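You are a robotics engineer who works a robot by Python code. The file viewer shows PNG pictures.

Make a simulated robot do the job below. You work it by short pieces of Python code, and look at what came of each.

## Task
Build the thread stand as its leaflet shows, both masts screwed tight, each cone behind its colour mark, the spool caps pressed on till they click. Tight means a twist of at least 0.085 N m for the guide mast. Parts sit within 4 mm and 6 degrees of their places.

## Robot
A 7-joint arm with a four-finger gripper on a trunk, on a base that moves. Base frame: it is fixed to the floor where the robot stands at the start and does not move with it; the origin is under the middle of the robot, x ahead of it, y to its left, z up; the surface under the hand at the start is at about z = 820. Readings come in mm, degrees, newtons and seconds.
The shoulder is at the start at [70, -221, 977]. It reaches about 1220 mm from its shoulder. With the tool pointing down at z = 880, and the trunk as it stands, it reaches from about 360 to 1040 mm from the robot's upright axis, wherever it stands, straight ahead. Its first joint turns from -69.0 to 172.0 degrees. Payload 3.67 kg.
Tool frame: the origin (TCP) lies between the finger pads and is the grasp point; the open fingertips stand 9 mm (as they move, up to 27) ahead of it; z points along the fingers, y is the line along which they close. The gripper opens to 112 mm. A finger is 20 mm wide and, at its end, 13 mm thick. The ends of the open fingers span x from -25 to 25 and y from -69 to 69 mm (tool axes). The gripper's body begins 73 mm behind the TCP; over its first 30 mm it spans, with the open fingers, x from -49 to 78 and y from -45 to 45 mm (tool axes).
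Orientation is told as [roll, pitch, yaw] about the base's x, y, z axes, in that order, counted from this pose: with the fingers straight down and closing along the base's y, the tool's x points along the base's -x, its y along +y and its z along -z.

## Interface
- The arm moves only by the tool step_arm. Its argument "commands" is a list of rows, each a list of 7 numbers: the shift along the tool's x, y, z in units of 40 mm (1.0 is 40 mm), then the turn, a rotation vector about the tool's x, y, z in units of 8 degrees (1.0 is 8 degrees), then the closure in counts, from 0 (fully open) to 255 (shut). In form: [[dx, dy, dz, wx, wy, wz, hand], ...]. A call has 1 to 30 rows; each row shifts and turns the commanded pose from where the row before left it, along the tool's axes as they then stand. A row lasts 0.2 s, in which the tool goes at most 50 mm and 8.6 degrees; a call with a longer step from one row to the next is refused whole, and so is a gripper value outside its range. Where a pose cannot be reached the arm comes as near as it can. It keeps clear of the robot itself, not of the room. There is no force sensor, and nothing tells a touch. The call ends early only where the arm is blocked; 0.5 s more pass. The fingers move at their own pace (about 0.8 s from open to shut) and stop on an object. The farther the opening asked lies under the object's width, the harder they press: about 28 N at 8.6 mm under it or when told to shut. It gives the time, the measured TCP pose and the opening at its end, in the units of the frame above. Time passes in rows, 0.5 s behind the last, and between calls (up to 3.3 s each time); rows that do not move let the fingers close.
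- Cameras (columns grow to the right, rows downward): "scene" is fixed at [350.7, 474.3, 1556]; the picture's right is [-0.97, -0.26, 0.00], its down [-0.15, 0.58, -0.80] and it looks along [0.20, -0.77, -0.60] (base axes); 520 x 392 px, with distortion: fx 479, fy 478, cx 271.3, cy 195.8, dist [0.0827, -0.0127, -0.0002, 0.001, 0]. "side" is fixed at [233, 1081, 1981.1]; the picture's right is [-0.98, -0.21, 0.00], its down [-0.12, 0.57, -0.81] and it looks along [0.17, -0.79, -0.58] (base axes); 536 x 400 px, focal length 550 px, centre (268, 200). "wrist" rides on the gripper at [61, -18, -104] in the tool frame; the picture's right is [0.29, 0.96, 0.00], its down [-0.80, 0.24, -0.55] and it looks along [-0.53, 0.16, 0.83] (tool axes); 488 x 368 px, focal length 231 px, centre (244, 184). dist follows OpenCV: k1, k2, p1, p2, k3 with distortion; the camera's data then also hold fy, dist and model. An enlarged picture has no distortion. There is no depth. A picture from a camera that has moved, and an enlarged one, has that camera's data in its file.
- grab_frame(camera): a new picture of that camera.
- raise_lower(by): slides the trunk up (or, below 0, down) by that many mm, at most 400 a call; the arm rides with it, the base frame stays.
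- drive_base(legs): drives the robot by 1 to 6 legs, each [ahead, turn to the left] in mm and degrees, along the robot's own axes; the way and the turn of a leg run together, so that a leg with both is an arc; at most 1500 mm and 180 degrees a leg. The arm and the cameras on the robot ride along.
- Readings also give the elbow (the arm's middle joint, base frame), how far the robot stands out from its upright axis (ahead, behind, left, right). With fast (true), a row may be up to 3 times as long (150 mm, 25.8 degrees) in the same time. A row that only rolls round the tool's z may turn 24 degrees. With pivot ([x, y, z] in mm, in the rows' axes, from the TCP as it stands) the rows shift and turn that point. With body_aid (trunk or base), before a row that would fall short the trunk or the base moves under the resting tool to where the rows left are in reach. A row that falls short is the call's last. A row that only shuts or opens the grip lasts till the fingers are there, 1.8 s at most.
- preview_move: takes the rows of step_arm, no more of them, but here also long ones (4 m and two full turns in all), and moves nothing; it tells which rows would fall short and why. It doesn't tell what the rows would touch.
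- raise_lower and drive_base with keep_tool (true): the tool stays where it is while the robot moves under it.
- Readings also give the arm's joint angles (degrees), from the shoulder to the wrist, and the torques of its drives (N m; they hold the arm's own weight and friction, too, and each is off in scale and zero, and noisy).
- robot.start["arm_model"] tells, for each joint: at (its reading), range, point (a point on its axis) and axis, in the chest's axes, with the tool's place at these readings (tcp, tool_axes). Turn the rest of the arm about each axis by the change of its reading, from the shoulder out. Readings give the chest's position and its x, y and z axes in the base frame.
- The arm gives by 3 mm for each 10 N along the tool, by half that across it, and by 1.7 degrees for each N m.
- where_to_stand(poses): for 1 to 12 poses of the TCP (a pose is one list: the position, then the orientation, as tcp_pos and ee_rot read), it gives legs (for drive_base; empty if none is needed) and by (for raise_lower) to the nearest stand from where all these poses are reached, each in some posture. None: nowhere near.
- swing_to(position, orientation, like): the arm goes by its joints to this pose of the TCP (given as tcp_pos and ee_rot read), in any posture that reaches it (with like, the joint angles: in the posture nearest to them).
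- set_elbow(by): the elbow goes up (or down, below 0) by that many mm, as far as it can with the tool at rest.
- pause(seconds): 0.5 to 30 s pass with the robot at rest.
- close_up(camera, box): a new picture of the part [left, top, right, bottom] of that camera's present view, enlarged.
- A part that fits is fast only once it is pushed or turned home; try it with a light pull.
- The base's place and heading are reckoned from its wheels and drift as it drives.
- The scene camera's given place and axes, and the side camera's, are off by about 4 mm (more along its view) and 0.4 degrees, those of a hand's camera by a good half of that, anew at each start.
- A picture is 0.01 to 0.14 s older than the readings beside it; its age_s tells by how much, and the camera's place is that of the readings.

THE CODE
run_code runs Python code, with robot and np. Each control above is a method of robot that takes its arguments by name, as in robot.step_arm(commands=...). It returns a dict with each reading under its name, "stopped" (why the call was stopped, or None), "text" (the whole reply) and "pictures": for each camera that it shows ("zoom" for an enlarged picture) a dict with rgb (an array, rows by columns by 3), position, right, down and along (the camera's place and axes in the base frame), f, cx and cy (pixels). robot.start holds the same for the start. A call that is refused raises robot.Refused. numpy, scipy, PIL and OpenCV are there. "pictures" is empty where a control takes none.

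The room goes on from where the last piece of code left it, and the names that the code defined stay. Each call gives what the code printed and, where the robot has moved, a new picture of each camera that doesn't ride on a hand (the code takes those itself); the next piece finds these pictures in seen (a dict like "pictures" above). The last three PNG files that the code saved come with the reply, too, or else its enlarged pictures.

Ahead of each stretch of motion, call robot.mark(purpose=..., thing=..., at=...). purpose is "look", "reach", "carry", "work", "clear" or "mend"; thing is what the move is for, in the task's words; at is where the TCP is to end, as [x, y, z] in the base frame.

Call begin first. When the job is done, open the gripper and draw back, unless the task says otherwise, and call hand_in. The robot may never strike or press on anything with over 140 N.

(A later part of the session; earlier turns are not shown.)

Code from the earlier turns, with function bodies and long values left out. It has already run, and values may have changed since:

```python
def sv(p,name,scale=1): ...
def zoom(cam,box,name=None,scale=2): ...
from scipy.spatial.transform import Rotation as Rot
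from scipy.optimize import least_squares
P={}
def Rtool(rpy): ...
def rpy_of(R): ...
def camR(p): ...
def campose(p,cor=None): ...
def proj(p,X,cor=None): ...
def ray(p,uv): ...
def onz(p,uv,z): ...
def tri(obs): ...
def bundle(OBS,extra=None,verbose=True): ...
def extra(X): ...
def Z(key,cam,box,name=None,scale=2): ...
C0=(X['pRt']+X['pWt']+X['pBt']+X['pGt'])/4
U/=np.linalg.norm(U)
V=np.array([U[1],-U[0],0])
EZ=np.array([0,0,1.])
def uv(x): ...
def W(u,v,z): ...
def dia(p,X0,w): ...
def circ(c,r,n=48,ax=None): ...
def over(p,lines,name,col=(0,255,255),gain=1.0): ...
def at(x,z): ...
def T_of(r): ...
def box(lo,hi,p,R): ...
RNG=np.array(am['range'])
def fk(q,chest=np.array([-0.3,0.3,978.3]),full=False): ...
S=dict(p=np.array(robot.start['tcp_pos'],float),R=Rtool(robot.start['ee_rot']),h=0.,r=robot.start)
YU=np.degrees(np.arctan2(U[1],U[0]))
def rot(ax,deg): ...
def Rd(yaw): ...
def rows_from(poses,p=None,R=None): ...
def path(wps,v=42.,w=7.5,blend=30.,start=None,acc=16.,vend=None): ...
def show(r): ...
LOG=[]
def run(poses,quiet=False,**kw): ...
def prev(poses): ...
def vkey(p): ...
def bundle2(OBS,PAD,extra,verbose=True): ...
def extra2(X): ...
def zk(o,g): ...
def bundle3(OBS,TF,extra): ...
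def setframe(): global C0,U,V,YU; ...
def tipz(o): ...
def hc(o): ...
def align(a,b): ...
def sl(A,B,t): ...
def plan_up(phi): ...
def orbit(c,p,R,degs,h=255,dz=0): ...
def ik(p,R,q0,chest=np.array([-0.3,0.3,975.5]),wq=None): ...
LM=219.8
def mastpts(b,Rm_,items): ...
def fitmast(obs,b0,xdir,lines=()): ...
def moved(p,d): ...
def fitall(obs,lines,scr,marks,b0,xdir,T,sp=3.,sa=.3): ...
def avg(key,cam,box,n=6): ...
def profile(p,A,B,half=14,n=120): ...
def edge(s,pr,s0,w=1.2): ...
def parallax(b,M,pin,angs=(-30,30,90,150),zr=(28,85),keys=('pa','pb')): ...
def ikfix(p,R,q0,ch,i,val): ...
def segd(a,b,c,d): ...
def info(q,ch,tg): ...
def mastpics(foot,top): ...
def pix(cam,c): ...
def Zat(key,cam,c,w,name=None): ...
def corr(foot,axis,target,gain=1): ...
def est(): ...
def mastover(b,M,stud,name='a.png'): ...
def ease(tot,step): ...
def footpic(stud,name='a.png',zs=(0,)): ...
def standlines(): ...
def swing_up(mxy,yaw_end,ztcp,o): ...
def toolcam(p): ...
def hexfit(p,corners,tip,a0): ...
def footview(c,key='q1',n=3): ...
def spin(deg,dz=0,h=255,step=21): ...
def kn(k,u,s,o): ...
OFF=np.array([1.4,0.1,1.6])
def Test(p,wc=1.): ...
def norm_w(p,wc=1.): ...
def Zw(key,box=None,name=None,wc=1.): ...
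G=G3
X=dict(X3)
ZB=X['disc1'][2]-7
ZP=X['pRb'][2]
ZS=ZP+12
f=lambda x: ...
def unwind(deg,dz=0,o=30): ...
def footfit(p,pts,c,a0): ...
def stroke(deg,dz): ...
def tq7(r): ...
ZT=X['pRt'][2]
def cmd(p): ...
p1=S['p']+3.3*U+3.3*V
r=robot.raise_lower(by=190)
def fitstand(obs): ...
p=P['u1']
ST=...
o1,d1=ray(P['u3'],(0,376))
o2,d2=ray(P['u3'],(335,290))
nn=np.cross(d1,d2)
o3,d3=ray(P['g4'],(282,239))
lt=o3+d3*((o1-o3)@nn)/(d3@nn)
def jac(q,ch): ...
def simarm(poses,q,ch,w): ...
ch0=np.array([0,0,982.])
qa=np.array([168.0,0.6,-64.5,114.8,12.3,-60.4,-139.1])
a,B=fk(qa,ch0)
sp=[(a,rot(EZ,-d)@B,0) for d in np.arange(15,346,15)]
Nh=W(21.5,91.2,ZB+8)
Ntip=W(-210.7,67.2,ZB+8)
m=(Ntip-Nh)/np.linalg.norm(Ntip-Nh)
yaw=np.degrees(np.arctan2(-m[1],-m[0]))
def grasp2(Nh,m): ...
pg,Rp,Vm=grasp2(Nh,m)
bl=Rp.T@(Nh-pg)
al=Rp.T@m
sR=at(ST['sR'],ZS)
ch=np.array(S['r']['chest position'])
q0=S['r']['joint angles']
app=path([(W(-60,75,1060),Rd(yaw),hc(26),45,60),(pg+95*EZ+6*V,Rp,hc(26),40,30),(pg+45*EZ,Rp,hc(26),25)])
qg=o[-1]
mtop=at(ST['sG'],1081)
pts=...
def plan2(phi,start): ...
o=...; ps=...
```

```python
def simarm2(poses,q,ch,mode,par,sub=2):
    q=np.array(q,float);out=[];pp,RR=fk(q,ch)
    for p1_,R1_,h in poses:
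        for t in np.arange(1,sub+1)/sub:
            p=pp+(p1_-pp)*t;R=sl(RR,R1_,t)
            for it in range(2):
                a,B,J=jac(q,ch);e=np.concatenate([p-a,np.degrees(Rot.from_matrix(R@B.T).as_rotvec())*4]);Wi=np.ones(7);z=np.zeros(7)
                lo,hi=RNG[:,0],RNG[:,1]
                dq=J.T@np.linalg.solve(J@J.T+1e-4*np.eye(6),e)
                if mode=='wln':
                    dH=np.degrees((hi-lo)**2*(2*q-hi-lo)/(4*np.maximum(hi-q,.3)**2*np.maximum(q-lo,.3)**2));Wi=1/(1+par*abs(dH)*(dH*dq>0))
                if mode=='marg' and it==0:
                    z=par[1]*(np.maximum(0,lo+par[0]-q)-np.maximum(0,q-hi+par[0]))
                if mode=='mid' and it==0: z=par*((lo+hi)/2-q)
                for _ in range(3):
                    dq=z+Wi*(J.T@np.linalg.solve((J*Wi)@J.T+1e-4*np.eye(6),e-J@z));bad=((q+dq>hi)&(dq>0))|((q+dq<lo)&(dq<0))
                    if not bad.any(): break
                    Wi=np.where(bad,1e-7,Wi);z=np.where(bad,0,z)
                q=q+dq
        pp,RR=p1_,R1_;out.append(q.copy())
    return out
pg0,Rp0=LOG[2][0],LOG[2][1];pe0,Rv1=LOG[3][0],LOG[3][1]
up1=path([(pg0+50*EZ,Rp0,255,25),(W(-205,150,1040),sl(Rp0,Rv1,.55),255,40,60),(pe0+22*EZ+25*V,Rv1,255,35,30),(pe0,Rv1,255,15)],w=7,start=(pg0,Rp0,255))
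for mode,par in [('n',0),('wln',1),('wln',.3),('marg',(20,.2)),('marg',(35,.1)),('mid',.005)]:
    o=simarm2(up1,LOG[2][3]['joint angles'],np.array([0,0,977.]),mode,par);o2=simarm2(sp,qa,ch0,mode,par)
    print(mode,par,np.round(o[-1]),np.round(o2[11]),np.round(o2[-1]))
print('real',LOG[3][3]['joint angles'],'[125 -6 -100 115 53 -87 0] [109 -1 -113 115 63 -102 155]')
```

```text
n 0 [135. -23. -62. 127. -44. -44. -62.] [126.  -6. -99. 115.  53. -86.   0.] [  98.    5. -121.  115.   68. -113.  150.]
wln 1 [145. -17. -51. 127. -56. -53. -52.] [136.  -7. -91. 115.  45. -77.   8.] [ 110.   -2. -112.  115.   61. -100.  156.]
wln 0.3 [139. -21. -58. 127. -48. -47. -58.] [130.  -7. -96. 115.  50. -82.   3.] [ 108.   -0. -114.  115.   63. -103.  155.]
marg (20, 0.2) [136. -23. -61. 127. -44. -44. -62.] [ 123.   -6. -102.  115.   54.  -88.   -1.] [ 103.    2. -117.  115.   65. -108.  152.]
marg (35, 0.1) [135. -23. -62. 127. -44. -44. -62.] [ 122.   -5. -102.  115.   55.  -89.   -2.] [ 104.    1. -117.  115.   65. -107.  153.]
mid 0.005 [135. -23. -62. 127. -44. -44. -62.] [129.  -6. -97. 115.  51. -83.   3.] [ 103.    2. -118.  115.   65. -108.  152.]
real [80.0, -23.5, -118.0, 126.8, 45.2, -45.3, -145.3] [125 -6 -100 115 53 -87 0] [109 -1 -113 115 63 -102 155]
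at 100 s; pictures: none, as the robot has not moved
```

```python
def boxpts(lo,hi,st=4):
    g=[np.linspace(lo[i],hi[i],max(2,int(np.ceil((hi[i]-lo[i])/st))+1)) for i in range(3)];Pn=np.stack(np.meshgrid(*g,indexing='ij'),-1).reshape(-1,3)
    return Pn[np.any((Pn<=np.array(lo)+1e-6)|(Pn>=np.array(hi)-1e-6),axis=1)]
def cylpts(r,z0,z1,st=8,r1=None):
    return np.concatenate([circ([0,0,z],r+((r1 or r)-r)*(z-z0)/(z1-z0),max(12,int(6.3*r/st))) for z in np.linspace(z0,z1,max(2,int(abs(z1-z0)/st)+1))])
_th=np.linspace(0,np.pi,12)
BODY=np.concatenate([boxpts([-28,-43,-135],[28,43,-73],7),boxpts([-49,-22,-128],[-28,22,-84],7),boxpts([52,-36,-135],[88,-4,-96],7),cylpts(38,-200,-135)]+[circ([0,0,-221+58*np.cos(t)],58*np.sin(t)+.1,24) for t in _th])
def handpts(o):
    k=zk(o,G);t=tipz(o);yk=o/2+G['dk'];L=[]
    for sx in (1,-1):
        for sy in (1,-1):
            f=[boxpts([5,o/2,k+5],[25,o/2+13,t],3),boxpts([4,yk-8.5,k-8],[26,yk+8.5,k+8],5)]
            for s in np.linspace(.1,.9,6): f.append(boxpts([5,-11,-1],[25,6,1],7)+[0,yk+(G['yb']-yk)*s,k+(G['zb']-k)*s])
            L.append(np.concatenate(f)*[sx,sy,1])
    return np.concatenate(L+[BODY])
def sd_cyl(Pn,c,r0,r1,z0,z1):
    z=np.clip(Pn[:,2],z0,z1);dr=np.hypot(Pn[:,0]-c[0],Pn[:,1]-c[1])-(r0+(r1-r0)*(z-z0)/(z1-z0));dz=np.maximum(z0-Pn[:,2],Pn[:,2]-z1)
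    return np.where((dr>0)&(dz>0),np.hypot(dr,dz),np.maximum(dr,dz))
def sd_box(Pn,c,A,h):
    q=abs((Pn-c)@A)-h;return np.linalg.norm(np.maximum(q,0),axis=1)+np.minimum(q.max(1),0)
def axes(d): d=np.array([d[0],d[1],0.]);d/=np.linalg.norm(d);return np.stack([d,np.cross(d,EZ),EZ],1)
OB={}
def put(n,kind,c,z=None):
    z=ZB if z is None else z;c=np.array(c)
    r0,r1,h=dict(disc=(29,29,7),yel=(18.75,14.5,35),cone=(27,17,110),cap=(15.75,15.75,4),pin=(3,3,132),mast=(9.3,9.3,236),stud=(3,3,12))[kind]
    OB[n]=(lambda Pn:np.minimum(sd_cyl(Pn,c,r0,r1,z,z+h),sd_cyl(Pn,c,7.8,7.8,z,z+17.5))) if kind=='cap' else (lambda Pn:sd_cyl(Pn,c,r0,r1,z,z+h))
def putbox(n,c,A,h): OB[n]=lambda Pn:sd_box(Pn,c,A,np.array(h,float))
def putstand():
    for c in 'RWBG': put('pin'+c,'pin',ST[c],ZP)
    A=axes(ST['d']);putbox('plate',at((ST['R']+ST['G'])/2-8*A[:,1],ZP-7),A,[204.5,48,7]);put('mastG','mast',ST['sG'],ZP)
X['bh1']=W(171.9,168.6,X['e1'][2]);X['bh2']=at(onz(P['u1'],(496,106),X['e1'][2]),X['e1'][2]);X['red']=onz(P['n6'],(34,716),X['blue'][2]);X['white']=W(214.6,259.1,X['blue'][2]);print(uv(X['bh2']),uv(X['red']))
for n in ('disc1','disc2','disc3','disc4'): put(n,'disc',X[n])
for n in ('yA','yB','yC','yD'): put(n,'yel',X[n])
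for n in ('red','blue','green','white'): put(n,'cone',X[n])
for n in ('c1','c2','c3','cN'): put(n,'cap',X[n])
putstand();put('mastR','stud',ST['sR'],ZP)
putbox('bar',at((X['bh1']+X['bh2'])/2,ZB+12),axes(X['bh1']-X['bh2']),[195,11,4])
putbox('mast2',(Nh+Ntip)/2,axes(m),[118,9.2,8])
RESTS=[('s3',(925,302),'h1a',(552,635)),]
print('rests',[uv(onz(P[k],u,ZB+8))[:2] for k,u in [('s3',(925,305)),('pb',(28,260)),('o1',(712,338)),('o1',(458,225)),('s4',(640,230)),('s4',(838,318)),('s4',(346,431)),('u5',(183,325))]])
putbox('bin',W(-500,190,870),axes(U),[203,280,50])
la,lb=W(280,105,821),W(273,255,1082);e2=(lb-la)/np.linalg.norm(lb-la);e1=W(692,129,821)-la;e1-=e2*(e1@e2);e1/=np.linalg.norm(e1)
putbox('leaflet',(la+lb)/2+e1*208,np.stack([e1,e2,np.cross(e1,e2)],1),[210,151,3])
OB['board']=lambda Pn:Pn[:,2]-ZB
def clear(poses,held=None,skip=(),thr=12,start=None,off=True,hskip=()):
    st=start or (S['p'],S['R'],S['h']);seq=[st]+list(poses);res={}
    for i,(a_,b_) in enumerate(zip(seq[:-1],seq[1:])):
        for t in (.34,.67,1):
            p=a_[0]+(b_[0]-a_[0])*t+(OFF if off else 0);R=sl(a_[1],b_[1],t);h=a_[2]+(b_[2]-a_[2])*t
            o=112*(1-h/255) if held is None else held[1]
            for nm,pts,sk in [('hand',handpts(o),skip)]+([('part',held[0],tuple(skip)+tuple(hskip))] if held is not None else []):
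                Pn=p+pts@R.T
                for n,f in OB.items():
                    if n in sk: continue
                    d=f(Pn).min()
                    if d<res.get((nm,n),(thr,))[0]: res[(nm,n)]=(round(float(d),1),i)
    print('near:',sorted([(v,k) for k,v in res.items()]))
app=path([(cmd(W(-60,75,1060)),Rd(yaw),hc(26),45,60),(cmd(pg+95*EZ+6*V),Rp,hc(26),40,30),(cmd(pg+40*EZ),Rp,hc(26),25)])
clear(app+[(cmd(pg),Rp,hc(26))],thr=25)
def plan3(phi,start,pg,Rp,bl,al,Vm):
    Rv=rot(Vm,-90)@Rp;Rv=align(Rv@al,EZ)@Rv;R0_=rot(EZ,YU-yaw)@Rv;Rv=rot(EZ,phi)@R0_;pe=cmd(sR+9*EZ-Rv@bl)
    def mid(t,s): return rot(EZ,(phi+YU-yaw)*s)@rot(Vm,-87*t)@Rp
    wps=[(cmd(pg+70*EZ+6*V),Rp,255,30,30),(cmd(W(-90,85,1060)),mid(.35,.15),255,45,50),(cmd(W(40,75,1120)),mid(.65,.5),255,45,60),(cmd(W(140,50,1100)),mid(.9,.83),255,45,50),(pe+25*EZ+15*V,Rv,255,40,25),(pe,Rv,255,15)]
    return path(wps,w=7.8,start=start),Rv,pe
held=(np.concatenate([bl+al*s+circ([0,0,0],9.2,6,al) for s in np.arange(0,237,6)]),17.8)
for phi in (-190,-205):
    ps,Rv,pe=plan3(phi,(cmd(pg),Rp,255),pg,Rp,bl,al,Vm);o=simarm(ps,qg,ch,[1]*7);print(phi,len(ps),*info(o[-1],ch,sR),'min',np.round(np.min(o,0)),'max',np.round(np.max(o,0)),'elbow min z',min(round(fk(x,ch,True)[2][3][2]) for x in o))
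    clear(ps,held,skip=('mast2',),start=(cmd(pg),Rp,255),thr=30)
```

```text
[-198.21  158.    847.39] [ 63.86 259.34 941.49]
rests [array([-208.08,  143.09]), array([-199.31,  214.22]), array([-78.48, 216.9 ]), array([-80.05, 140.04]), array([ 56.24, 216.09]), array([ 54.98, 141.43]), array([186.21, 216.47]), array([180.83, 144.95])]
near: [((1.5, 14), ('hand', 'board')), ((3.8, 14), ('hand', 'mast2')), ((8.2, 14), ('hand', 'cN')), ((18.5, 14), ('hand', 'mastG')), ((18.8, 14), ('hand', 'plate')), ((24.2, 14), ('hand', 'yB'))]
-190 32 [ 134.    9.  -44.  137.   86. -112.    0.] elbow [ 165.  -35. 1505.] LOS [325, 325] min [ 120.  -12.  -64.  101.   11. -115. -124.] max [153.  33. -44. 137.  86. -22.   6.] elbow min z 1414
near: [((2.1, 0), ('part', 'board')), ((2.4, 0), ('part', 'yC')), ((5.1, 0), ('hand', 'board')), ((9.4, 0), ('part', 'cN')), ((10.3, 0), ('hand', 'cN')), ((10.9, 31), ('part', 'mastR')), ((16.8, 0), ('part', 'yB')), ((17.3, 0), ('part', 'disc2')), ((18.8, 0), ('hand', 'mastG')), ((21.0, 31), ('part', 'plate')), ((23.2, 0), ('hand', 'plate')), ((25.0, 0), ('hand', 'yB'))]
-205 34 [169.  46. -39. 144.  87. -62.  -3.] elbow [-209. -186. 1507.] LOS [321, 322] min [ 121.  -11.  -64.  102.   11. -115. -124.] max [169.  46. -37. 144. 100. -22.   7.] elbow min z 1422
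near: [((2.0, 0), ('part', 'board')), ((2.4, 0), ('part', 'yC')), ((5.1, 0), ('hand', 'board')), ((9.4, 0), ('part', 'cN')), ((10.2, 0), ('hand', 'cN')), ((10.9, 33), ('part', 'mastR')), ((16.8, 0), ('part', 'yB')), ((17.3, 0), ('part', 'disc2')), ((18.8, 0), ('hand', 'mastG')), ((21.0, 33), ('part', 'plate')), ((23.2, 0), ('hand', 'plate')), ((25.0, 0), ('hand', 'yB')), ((28.1, 27), ('part', 'pinR'))]
at 100 s; pictures: none, as the robot has not moved
```

```python
for a_,b_,c_ in [(-208.5,142,216),(-79,140,217),(55.6,141,216),(183.5,143,217)]: putbox('rest%d'%a_,W(a_,(b_+c_)/2,ZB+4),axes(U),[4.2,(c_-b_)/2,4])
def topelbow(q,ch):
    a,B=fk(q,ch);q=q.copy();best=q;zb=fk(q,ch,True)[2][3][2]
    for sgn in (1,-1):
        qq=q.copy()
        for i in range(80):
            _,_,J=jac(qq,ch);n=np.linalg.svd(J)[2][-1];n*=np.sign(n[0]-n[2]+n[1]+1e-9)*sgn;qq=simarm([(a,B,0)],qq+2*n,ch,[1]*7)[0];z=fk(qq,ch,True)[2][3][2]
            if z>zb: zb,best=z,qq.copy()
            elif z<zb-3: break
    return best
def plan4(phi,um,start,pg,Rp,bl,al,Vm):
    Rv=rot(Vm,-90)@Rp;Rv=align(Rv@al,EZ)@Rv;Rv=rot(EZ,phi+YU-yaw)@Rv;pe=cmd(sR+8*EZ-Rv@bl);pmid=cmd(W(um,66,895)-Rv@bl)
    a_=path([(cmd(pg+55*EZ+1*V),Rp,255,25),(cmd(W((um-150)/2,70,1030)),sl(Rp,Rv,.55),255,42,60),(pmid,Rv,255,40)],w=7.5,start=start)
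    b_=path([(pe+20*EZ+45*V-10*U,Rv,255,42,35),(pe,Rv,255,18)],start=a_[-1]);return a_,b_,Rv,pe
for phi,um in [(0,-60),(0,0),(-10,-30)]:
    a_,b_,Rv,pe=plan4(phi,um,(cmd(pg),Rp,255),pg,Rp,bl,al,Vm);o=simarm(a_,qg,ch,[1]*7);print(phi,um,*info(o[-1],ch,sR));qt=topelbow(o[-1],ch);print('   top',*info(qt,ch,sR));o=simarm(b_,qt,ch,[1]*7);print('   end',*info(o[-1],ch,sR))
    clear(a_+b_,held,skip=('mast2',),start=(cmd(pg),Rp,255),thr=20)
```

```text
0 -60 [129. -23. -35. 128. -61. -54. -27.] elbow [ 433. -142. 1456.] LOS [215, 221]
   top [143.   9. -12. 128. -81. -89. -14.] elbow [ 159.  -85. 1558.] LOS [215, 221]
   end [137.  -6.  11. 121. -55. -99. -11.] elbow [ 314. -108. 1523.] LOS [140, 145]
near: [((2.0, 0), ('part', 'board')), ((2.6, 0), ('part', 'yC')), ((5.1, 0), ('hand', 'board')), ((9.6, 0), ('part', 'cN')), ((9.9, 27), ('part', 'mastR')), ((10.4, 0), ('hand', 'cN')), ((16.9, 0), ('part', 'yB')), ((17.4, 0), ('part', 'disc2')), ((18.6, 0), ('hand', 'mastG'))]
0 0 [133. -23. -26. 126. -57. -62. -28.] elbow [ 429. -164. 1481.] LOS [194, 201]
   top [142.   5.  -7. 126. -74. -91. -15.] elbow [ 202.  -91. 1555.] LOS [194, 201]
   end [137.  -7.  11. 121. -54. -98. -11.] elbow [ 321. -113. 1523.] LOS [139, 145]
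near: [((2.0, 0), ('part', 'board')), ((2.6, 0), ('part', 'yC')), ((5.1, 0), ('hand', 'board')), ((9.6, 0), ('part', 'cN')), ((9.9, 26), ('part', 'mastR')), ((10.4, 0), ('hand', 'cN')), ((16.9, 0), ('part', 'yB')), ((17.4, 0), ('part', 'disc2')), ((18.6, 0), ('hand', 'mastG'))]
-10 -30 [129. -22. -33. 122. -48. -63. -36.] elbow [ 430. -136. 1453.] LOS [231, 236]
   top [141.   8. -10. 122. -69. -93. -17.] elbow [ 174.  -75. 1546.] LOS [231, 236]
   end [ 135.   -5.    9.  116.  -48. -102.  -12.] elbow [ 311.  -96. 1514.] LOS [174, 180]
near: [((2.0, 0), ('part', 'board')), ((2.6, 0), ('part', 'yC')), ((5.1, 0), ('hand', 'board')), ((9.6, 0), ('part', 'cN')), ((10.0, 26), ('part', 'mastR')), ((10.4, 0), ('hand', 'cN')), ((16.9, 0), ('part', 'yB')), ((17.4, 0), ('part', 'disc2')), ((18.6, 0), ('hand', 'mastG')), ((20.0, 26), ('part', 'plate'))]
at 100 s; pictures: none, as the robot has not moved
```

```python
prev(app+[(cmd(pg),Rp,hc(26))])
robot.mark(purpose='reach',thing='guide mast',at=[float(v) for v in pg])
r=run(app);print(uv(np.array(r['elbow'])))
p=Zw('a1',None,'a.png');p=Zw('a2',[150,20,390,201]);print(uv(p['T'][0]),uv(S['p']+OFF))
def mastlines(h,m):
    n=np.cross(m,EZ);return [np.array([h+s*m+n*y+EZ*z for s in (0,220)]) for y,z in [(4.6,8),(-4.6,8)]]+[np.array([h+220*m+n*y+EZ*8 for y in (4.6,-4.6)]),np.array([h+n*y+EZ*8 for y in (4.6,-4.6)])]
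over(p,mastlines(Nh,m)+[circ(X['yB'],3.9),circ(X['cN'],7.8)],'b.png')
```

```text
every row is in reach
t 103.0 uvz [-172.03   70.51  900.1 ] rpy [0.0, -3.3, 60.0] open 25.8 err [2.22 0.71 0.95] aerr [ 0.26 -0.15 -0.07] 
 q [153.1, 30.1, -47.1, 117.8, 11.2, -24.4, -124.2] tq [27.74, -32.0, -0.21, -8.8, 0.06, 0.06, 0.27] chest z 1171.5 stop None
[ -66.62 -112.79 1551.1 ]
[-172.7    70.61  900.29] [-173.58   71.04  900.75]
at 103 s; pictures: scene, side, a.png, b.png
```

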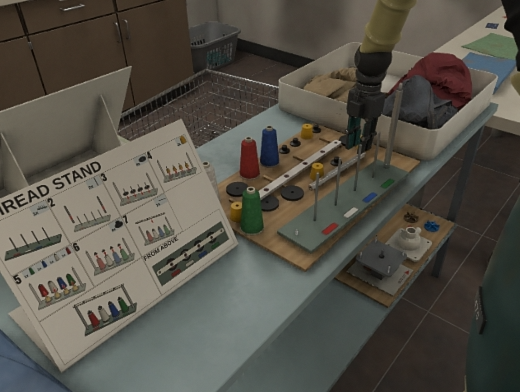

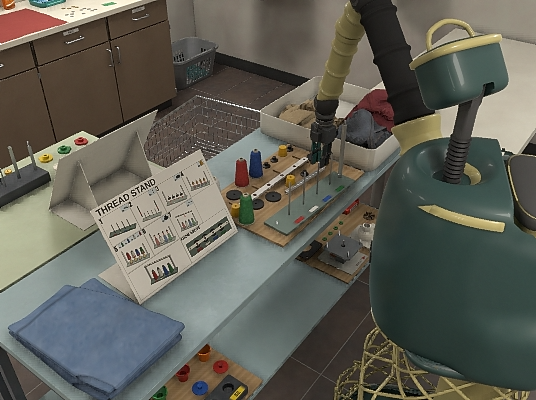

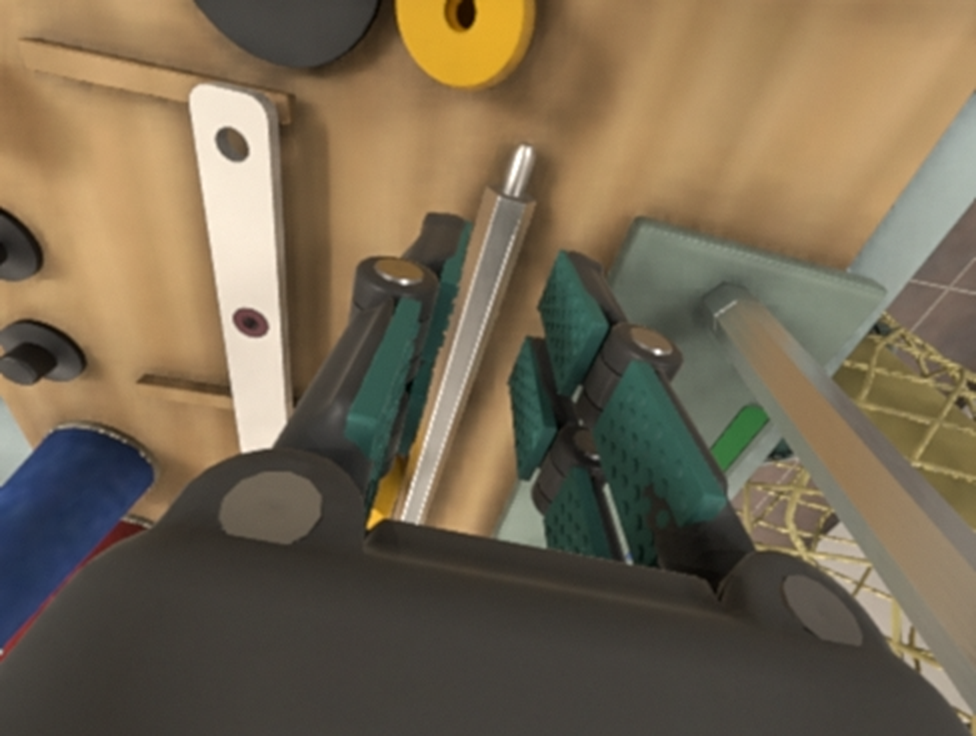

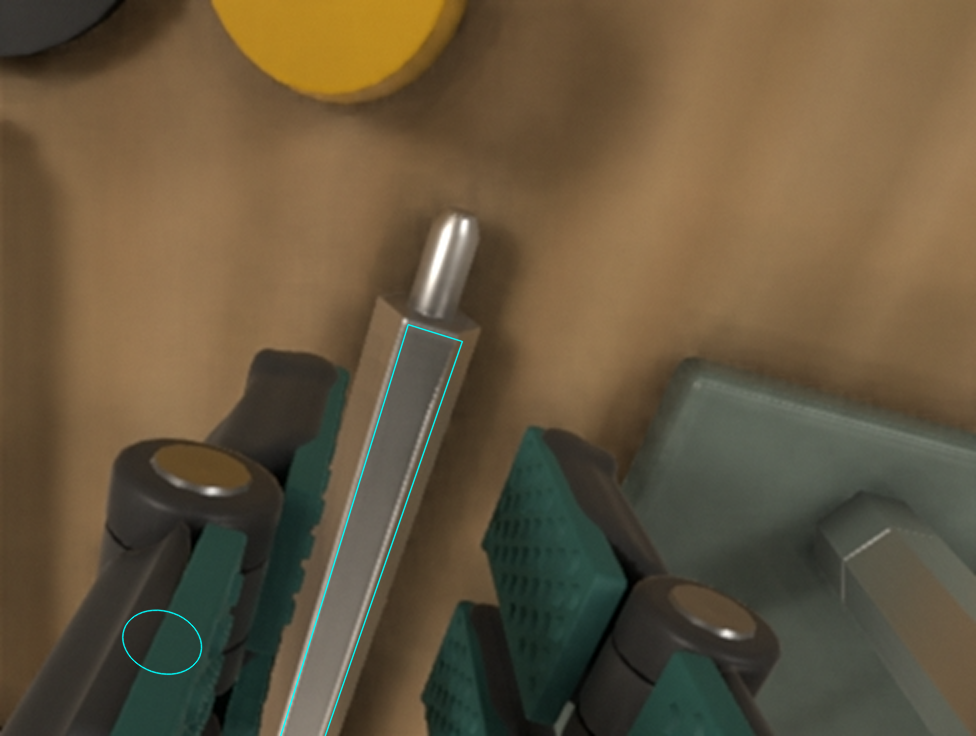

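```python
pgc=cmd(pg+0.7*V-0.5*U+0.2*EZ)
robot.mark(purpose='reach',thing='guide mast',at=[float(v) for v in pg])
r=run(path([(pgc,Rp,hc(26),16)])+[(pgc,Rp,hc(19)),(pgc,Rp,255)])
p=Zw('m3',[150,70,350,270],'a.png');Zat('a3','scene',Nh,20,'b.png')
```

```text
t 105.0 uvz [-174.87   71.01  860.8 ] rpy [-0.2, -3.1, 60.1] open 17.9 err [-0.13  0.51  1.45] aerr [-0.01 -0.22  0.01] 
 q [150.3, 33.6, -45.2, 117.1, 10.5, -20.8, -123.9] tq [27.09, -31.5, 0.1, -8.24, -0.04, 0.39, 0.27] chest z 1171.4 stop None
at 105 s; pictures: scene, side, a.png, b.png
```

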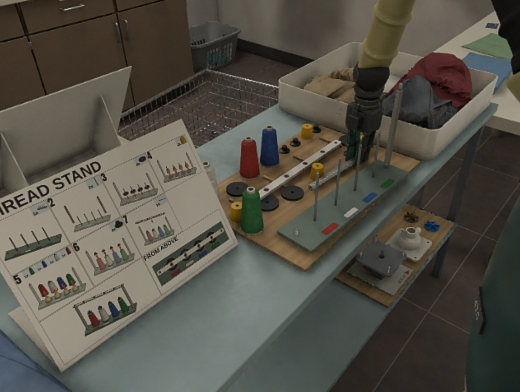

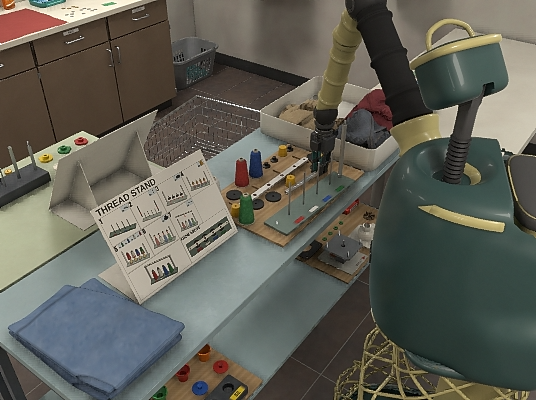

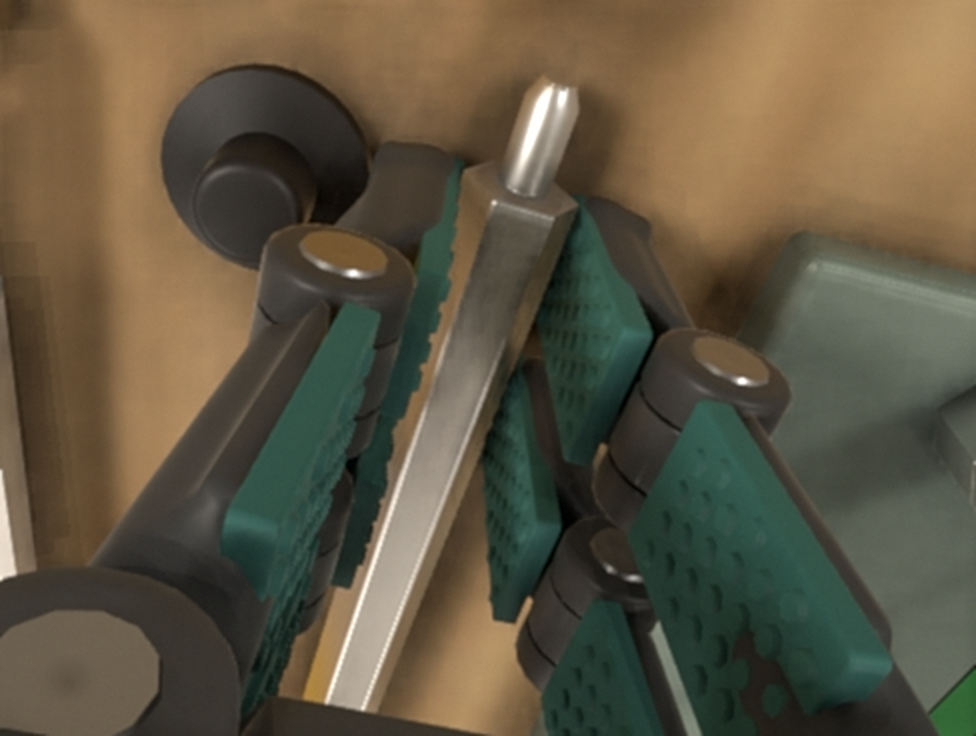

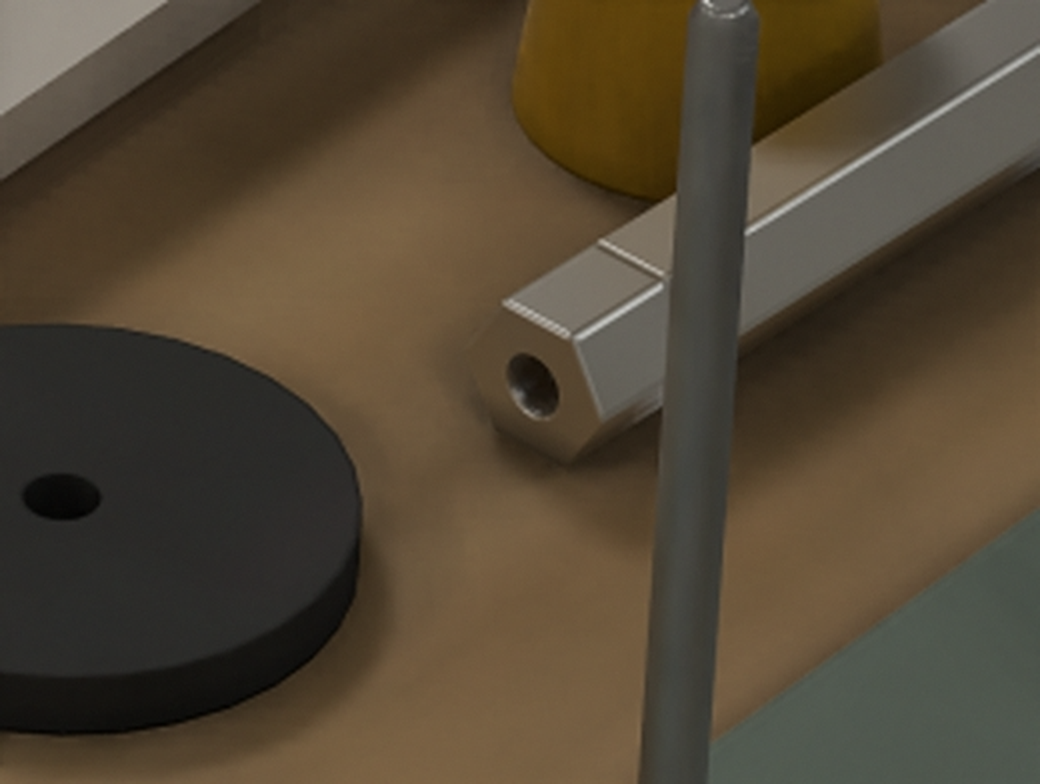

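```python
print(uv(onz(P['m3'],(246,204),ZB+17.5)),uv(X['cN']),P['m3']['age_s'])
Zw('a4',None,'a.png');Zat('a5','scene',W(-160,100,850),45,'b.png');Zat('a6','side',W(-160,100,850),45,'c.png')
```

```text
[-192.62  106.86  848.88] [-127.88  108.75  848.87] 0.031
at 105 s; pictures: a.png, b.png, c.png
```

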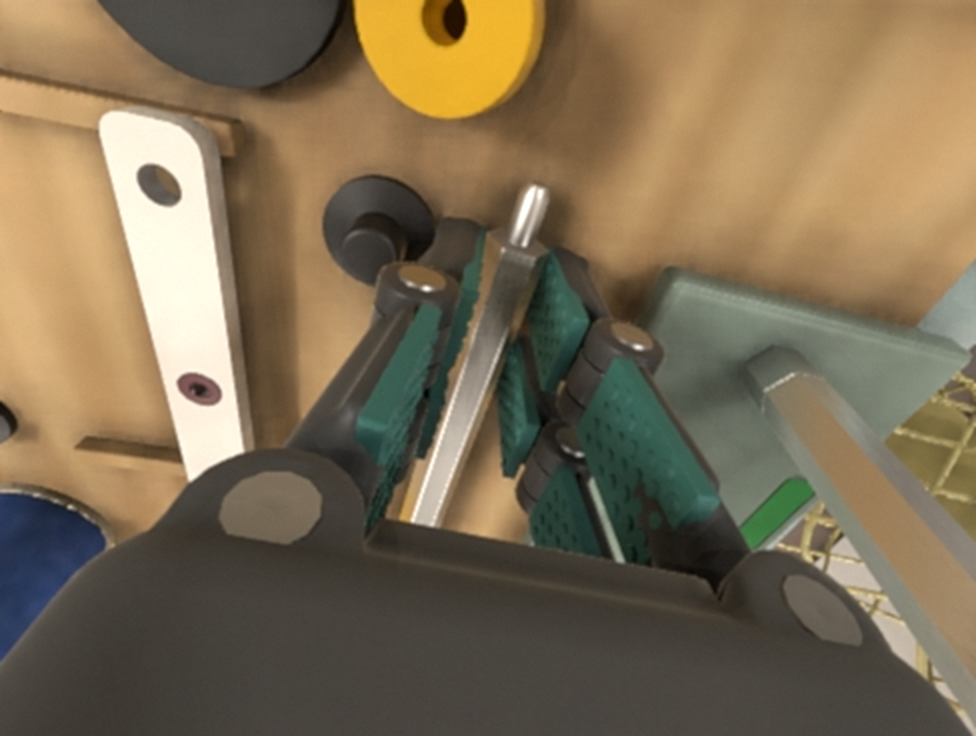

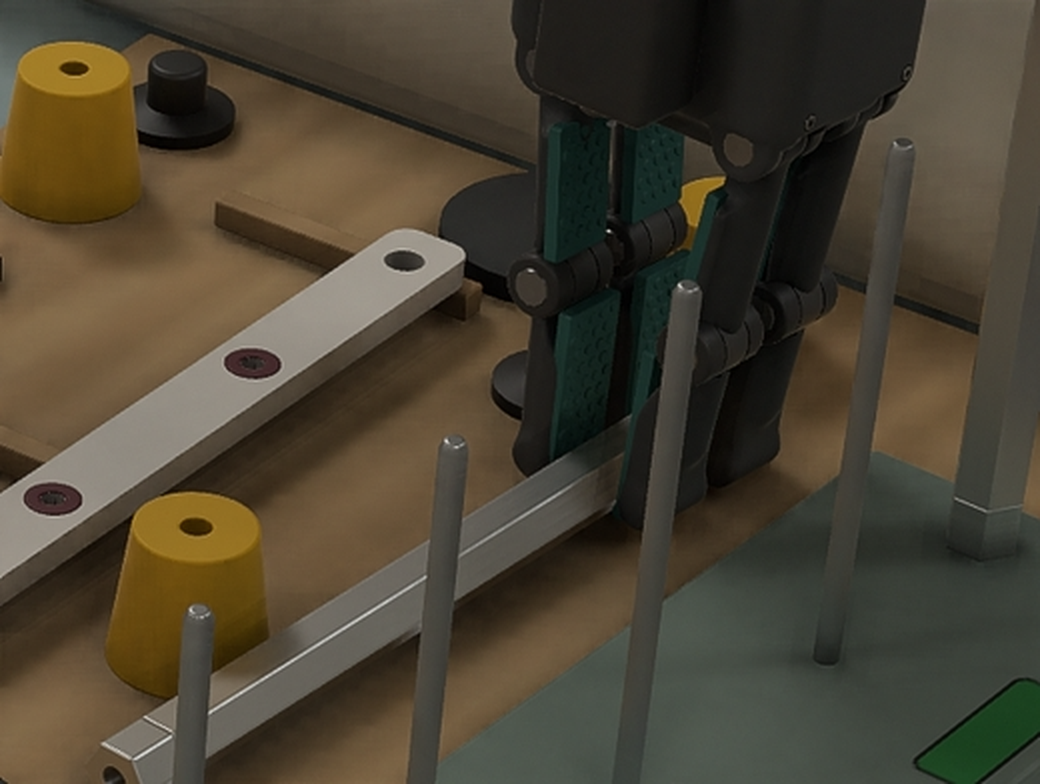

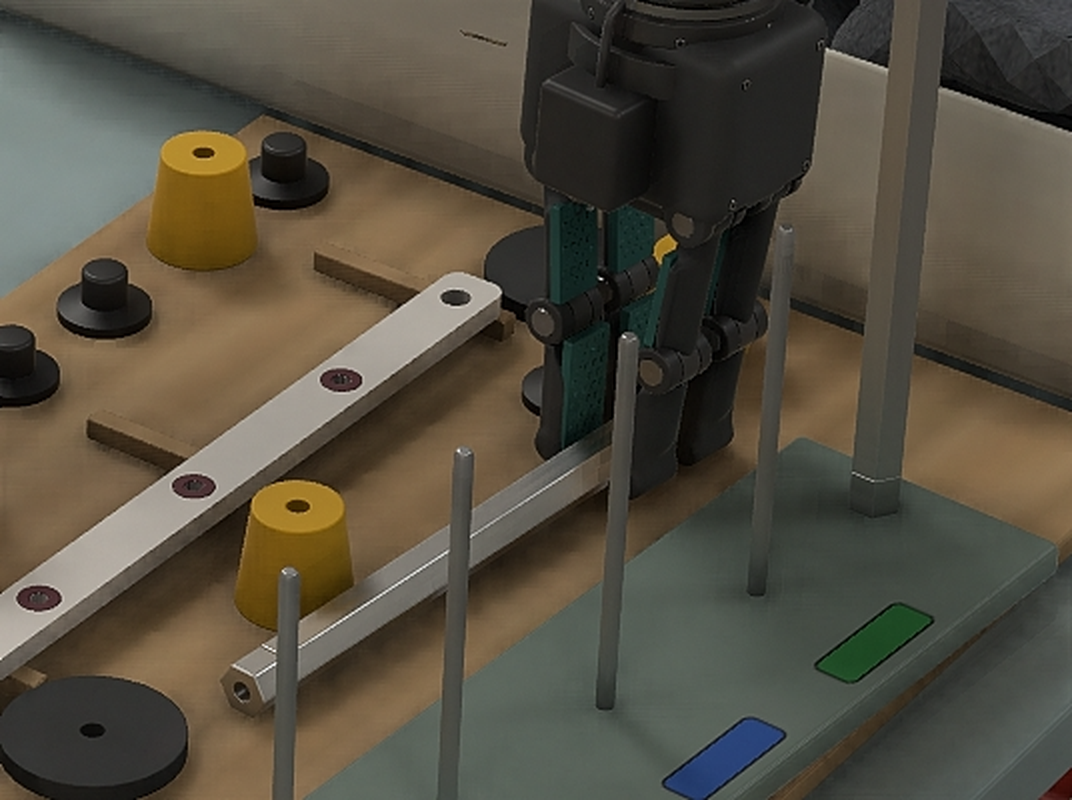

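```python
X['cN']=onz(P['m3'],(246,204),ZB+17.5);put('cN','cap',X['cN']);OB.pop('mast2')
pt,Rt=P['m3']['T'];hole=onz(P['a3'],(533,386),ZB+8)
shp=onz(P['m3'],(494,201),ZB+16);shm=onz(P['m3'],(553,217),ZB+16);sh=(shp+shm)/2-8*EZ;print(uv(hole),uv(sh),np.linalg.norm(sh-hole))
al=Rt.T@(sh-hole);al/=np.linalg.norm(al);bl=Rt.T@(sh-pt)-al*LM;print(bl,al)
held=(np.concatenate([bl+al*s+circ([0,0,0],9.2,6,al) for s in np.arange(0,237,6)]),17.8)
phi=-5
Rv=rot(Vm,-90)@Rp;Rv=align(Rv@al,EZ)@Rv;Rv=rot(EZ,phi+YU-yaw)@Rv;pe=cmd(sR+9*EZ-Rv@bl)
q=S['r']['joint angles']
for fr,um in [(.7,-40),(.75,-60)]:
    Rm_=sl(Rp,Rv,fr);pmid=cmd(W(um,68,1062))
    a_=path([(pgc+55*EZ,Rp,255,25),(pmid,Rm_,255,42)],w=7.5,blend=35)
    b_=path([(pe+20*EZ+48*V-10*U,Rv,255,42,35),(pe,Rv,255,18)],start=a_[-1])
    o=simarm(a_,q,ch,[1]*7);print(*info(o[-1],ch,sR));qt=topelbow(o[-1],ch);print('   top',*info(qt,ch,sR));o=simarm(b_,qt,ch,[1]*7);print('   end',*info(o[-1],ch,sR))
    clear(a_+b_,held,thr=20)
prev(a_)
robot.mark(purpose='carry',thing='guide mast',at=[float(v) for v in pe])
r=run(a_);print(uv(np.array(r['elbow'])))
```

```text
[ 21.1   91.07 839.38] [-198.85   68.65  839.38] 221.09236510865608
[-193.95    0.24   31.31] [ 1.   -0.   -0.05]
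[134. -22. -41. 126. -31. -36. -56.] elbow [ 416. -160. 1490.] LOS [275, 297]
   top [151.  10. -16. 126. -69. -66. -24.] elbow [ 131. -135. 1600.] LOS [291, 297]
   end [137. -15.   3. 119. -46. -92. -18.] elbow [ 381. -153. 1515.] LOS [154, 161]
near: [((1.5, 0), ('hand', 'cN')), ((2.2, 0), ('part', 'yC')), ((2.5, 0), ('part', 'board')), ((5.3, 0), ('hand', 'board')), ((10.8, 23), ('part', 'mastR')), ((13.5, 0), ('part', 'cN')), ((15.5, 0), ('part', 'yB')), ((18.4, 0), ('part', 'disc2')), ((19.3, 0), ('hand', 'mastG'))]
[131. -21. -41. 126. -37. -37. -50.] elbow [ 413. -144. 1478.] LOS [270, 291]
   top [149.  11. -17. 126. -72. -69. -22.] elbow [ 124. -122. 1591.] LOS [285, 291]
   end [137. -13.   5. 119. -48. -94. -17.] elbow [ 368. -143. 1517.] LOS [155, 161]
near: [((1.3, 0), ('hand', 'cN')), ((2.2, 0), ('part', 'yC')), ((2.4, 0), ('part', 'board')), ((5.1, 0), ('hand', 'board')), ((10.8, 25), ('part', 'mastR')), ((13.5, 0), ('part', 'cN')), ((15.5, 0), ('part', 'yB')), ((18.4, 0), ('part', 'disc2')), ((19.3, 0), ('hand', 'mastG'))]
every row is in reach
t 109.5 uvz [ -59.     66.66 1060.6 ] rpy [-0.2, 64.4, 60.4] open 17.9 err [ 1.66 -0.1   0.2 ] aerr [ 0.11  0.08 -0.17] 
 q [137.0, -14.5, -34.6, 126.3, -48.9, -43.1, -39.8] tq [40.45, -2.52, -9.85, -7.8, -0.76, -1.6, 0.18] chest z 1173.0 stop None
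[ 359.51 -142.22 1526.7 ]
at 110 s; pictures: scene, side
```

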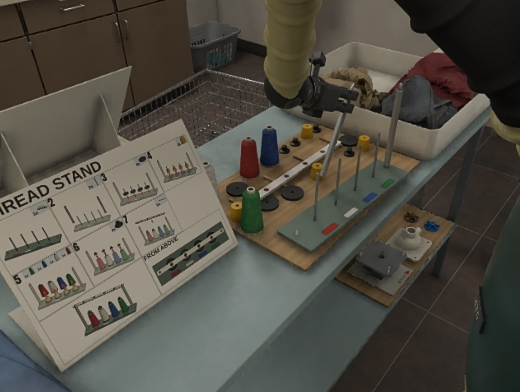

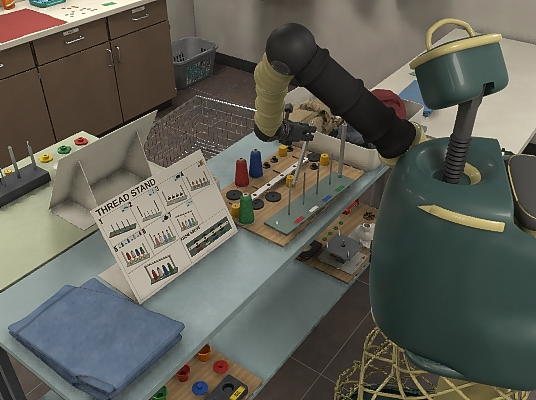

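```python
r=robot.set_elbow(by=55);S['r']=r;show(r);print(uv(np.array(r['elbow'])))
prev(b_)
r=run(b_);print(uv(np.array(r['elbow'])))
Zat('m1','scene',sR+8*EZ,20,'a.png');Zat('m2','scene',sR+215*EZ+25*U,30,'b.png');Zw('m5',None,'c.png')
```

```text
t 110.8 uvz [ -60.07   67.46 1059.8 ] rpy [-0.2, 64.2, 60.5] open 17.9 err [ 0.59  0.7  -0.6 ] aerr [ 0.29 -0.02 -0.07] 
 q [144.9, -0.6, -24.0, 126.3, -64.1, -57.3, -27.7] tq [37.76, -10.84, -4.68, -8.35, -0.8, -1.73, 0.31] chest z 1171.9 stop None
[ 230.46 -127.18 1579.3 ]
every row is in reach
t 113.6 uvz [ 213.93   10.14 1061.4 ] rpy [-0.2, 86.5, 60.6] open 17.9 err [1.06 0.92 1.3 ] aerr [ 0.43 -0.15 -0.18] 
 q [137.0, -11.2, 6.3, 118.6, -48.3, -95.3, -15.5] tq [43.36, 4.84, -1.8, -7.1, -0.49, -2.21, 0.24] chest z 1173.1 stop None
[ 352.26 -130.01 1519.4 ]
at 114 s; pictures: scene, side, a.png, b.png, c.png
```

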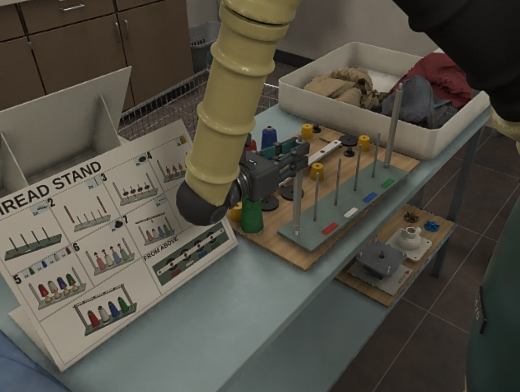

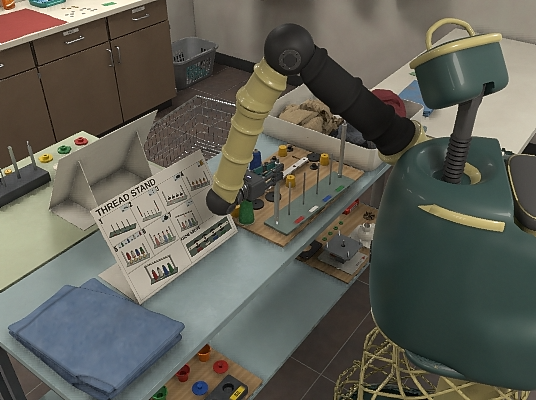

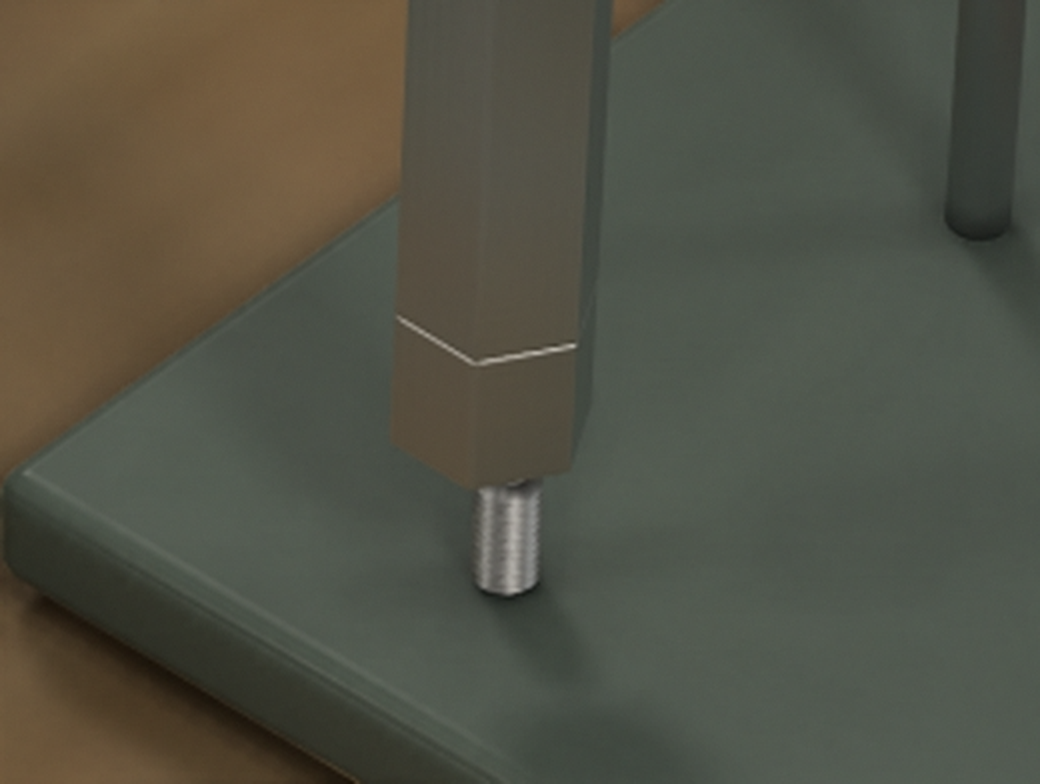

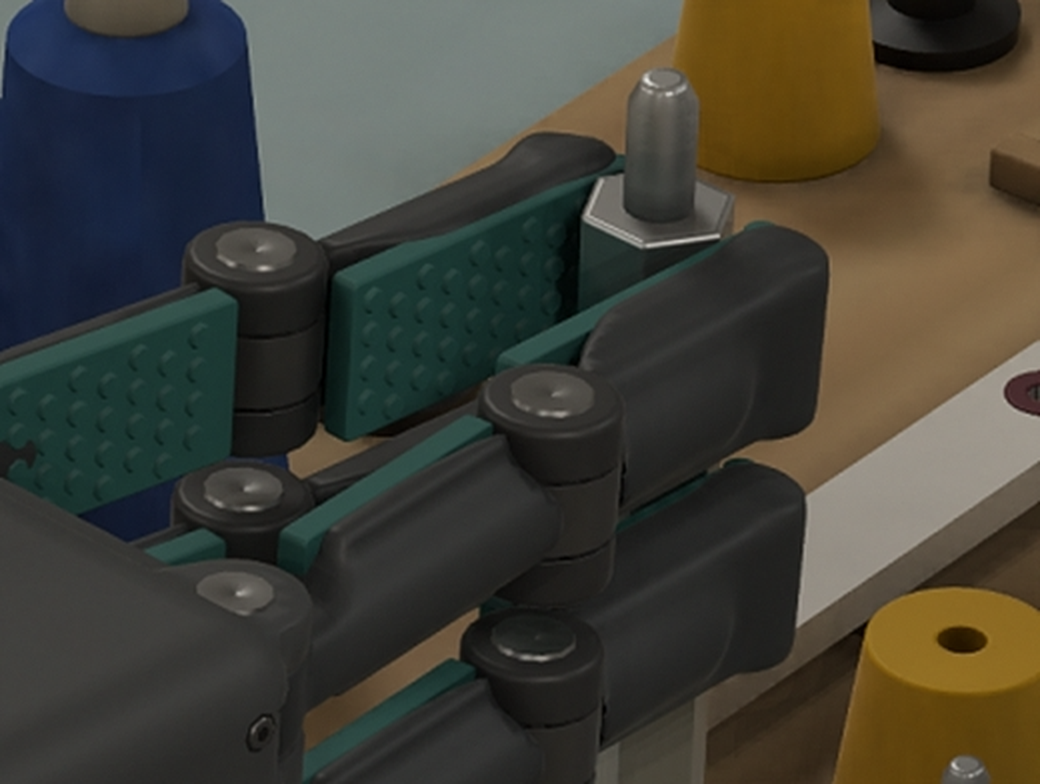

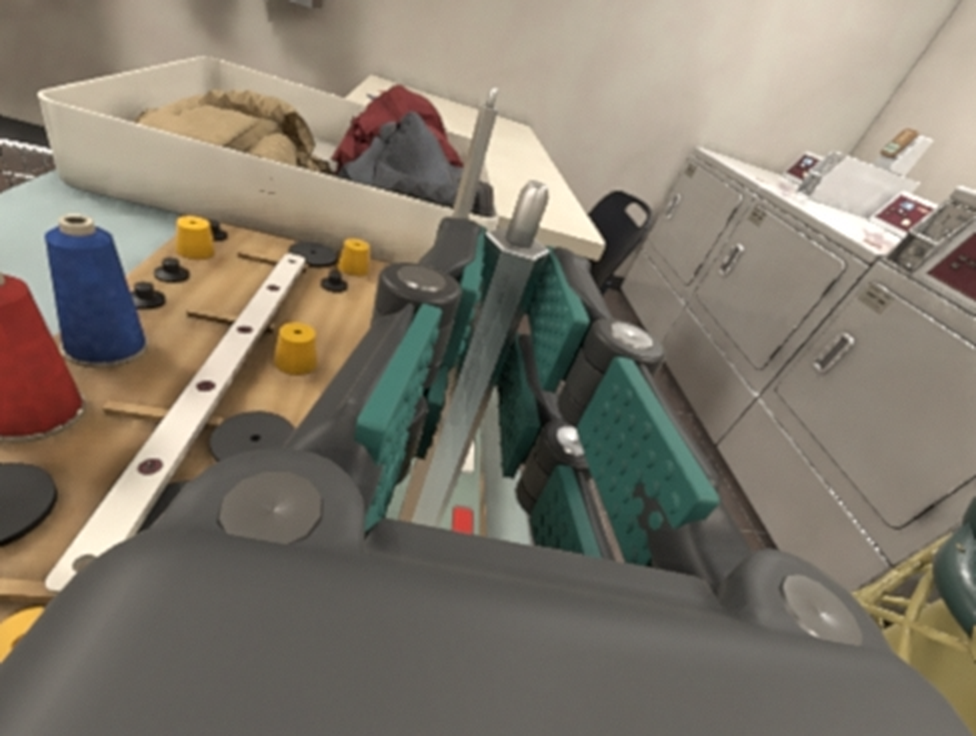

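```python
Zw('m7',[20,95,215,242],'a.png');Zw('m6',[185,210,266,271],'b.png');Zw('m3',[190,35,330,140],'c.png')
```

```text
at 114 s; pictures: a.png, b.png, c.png
```

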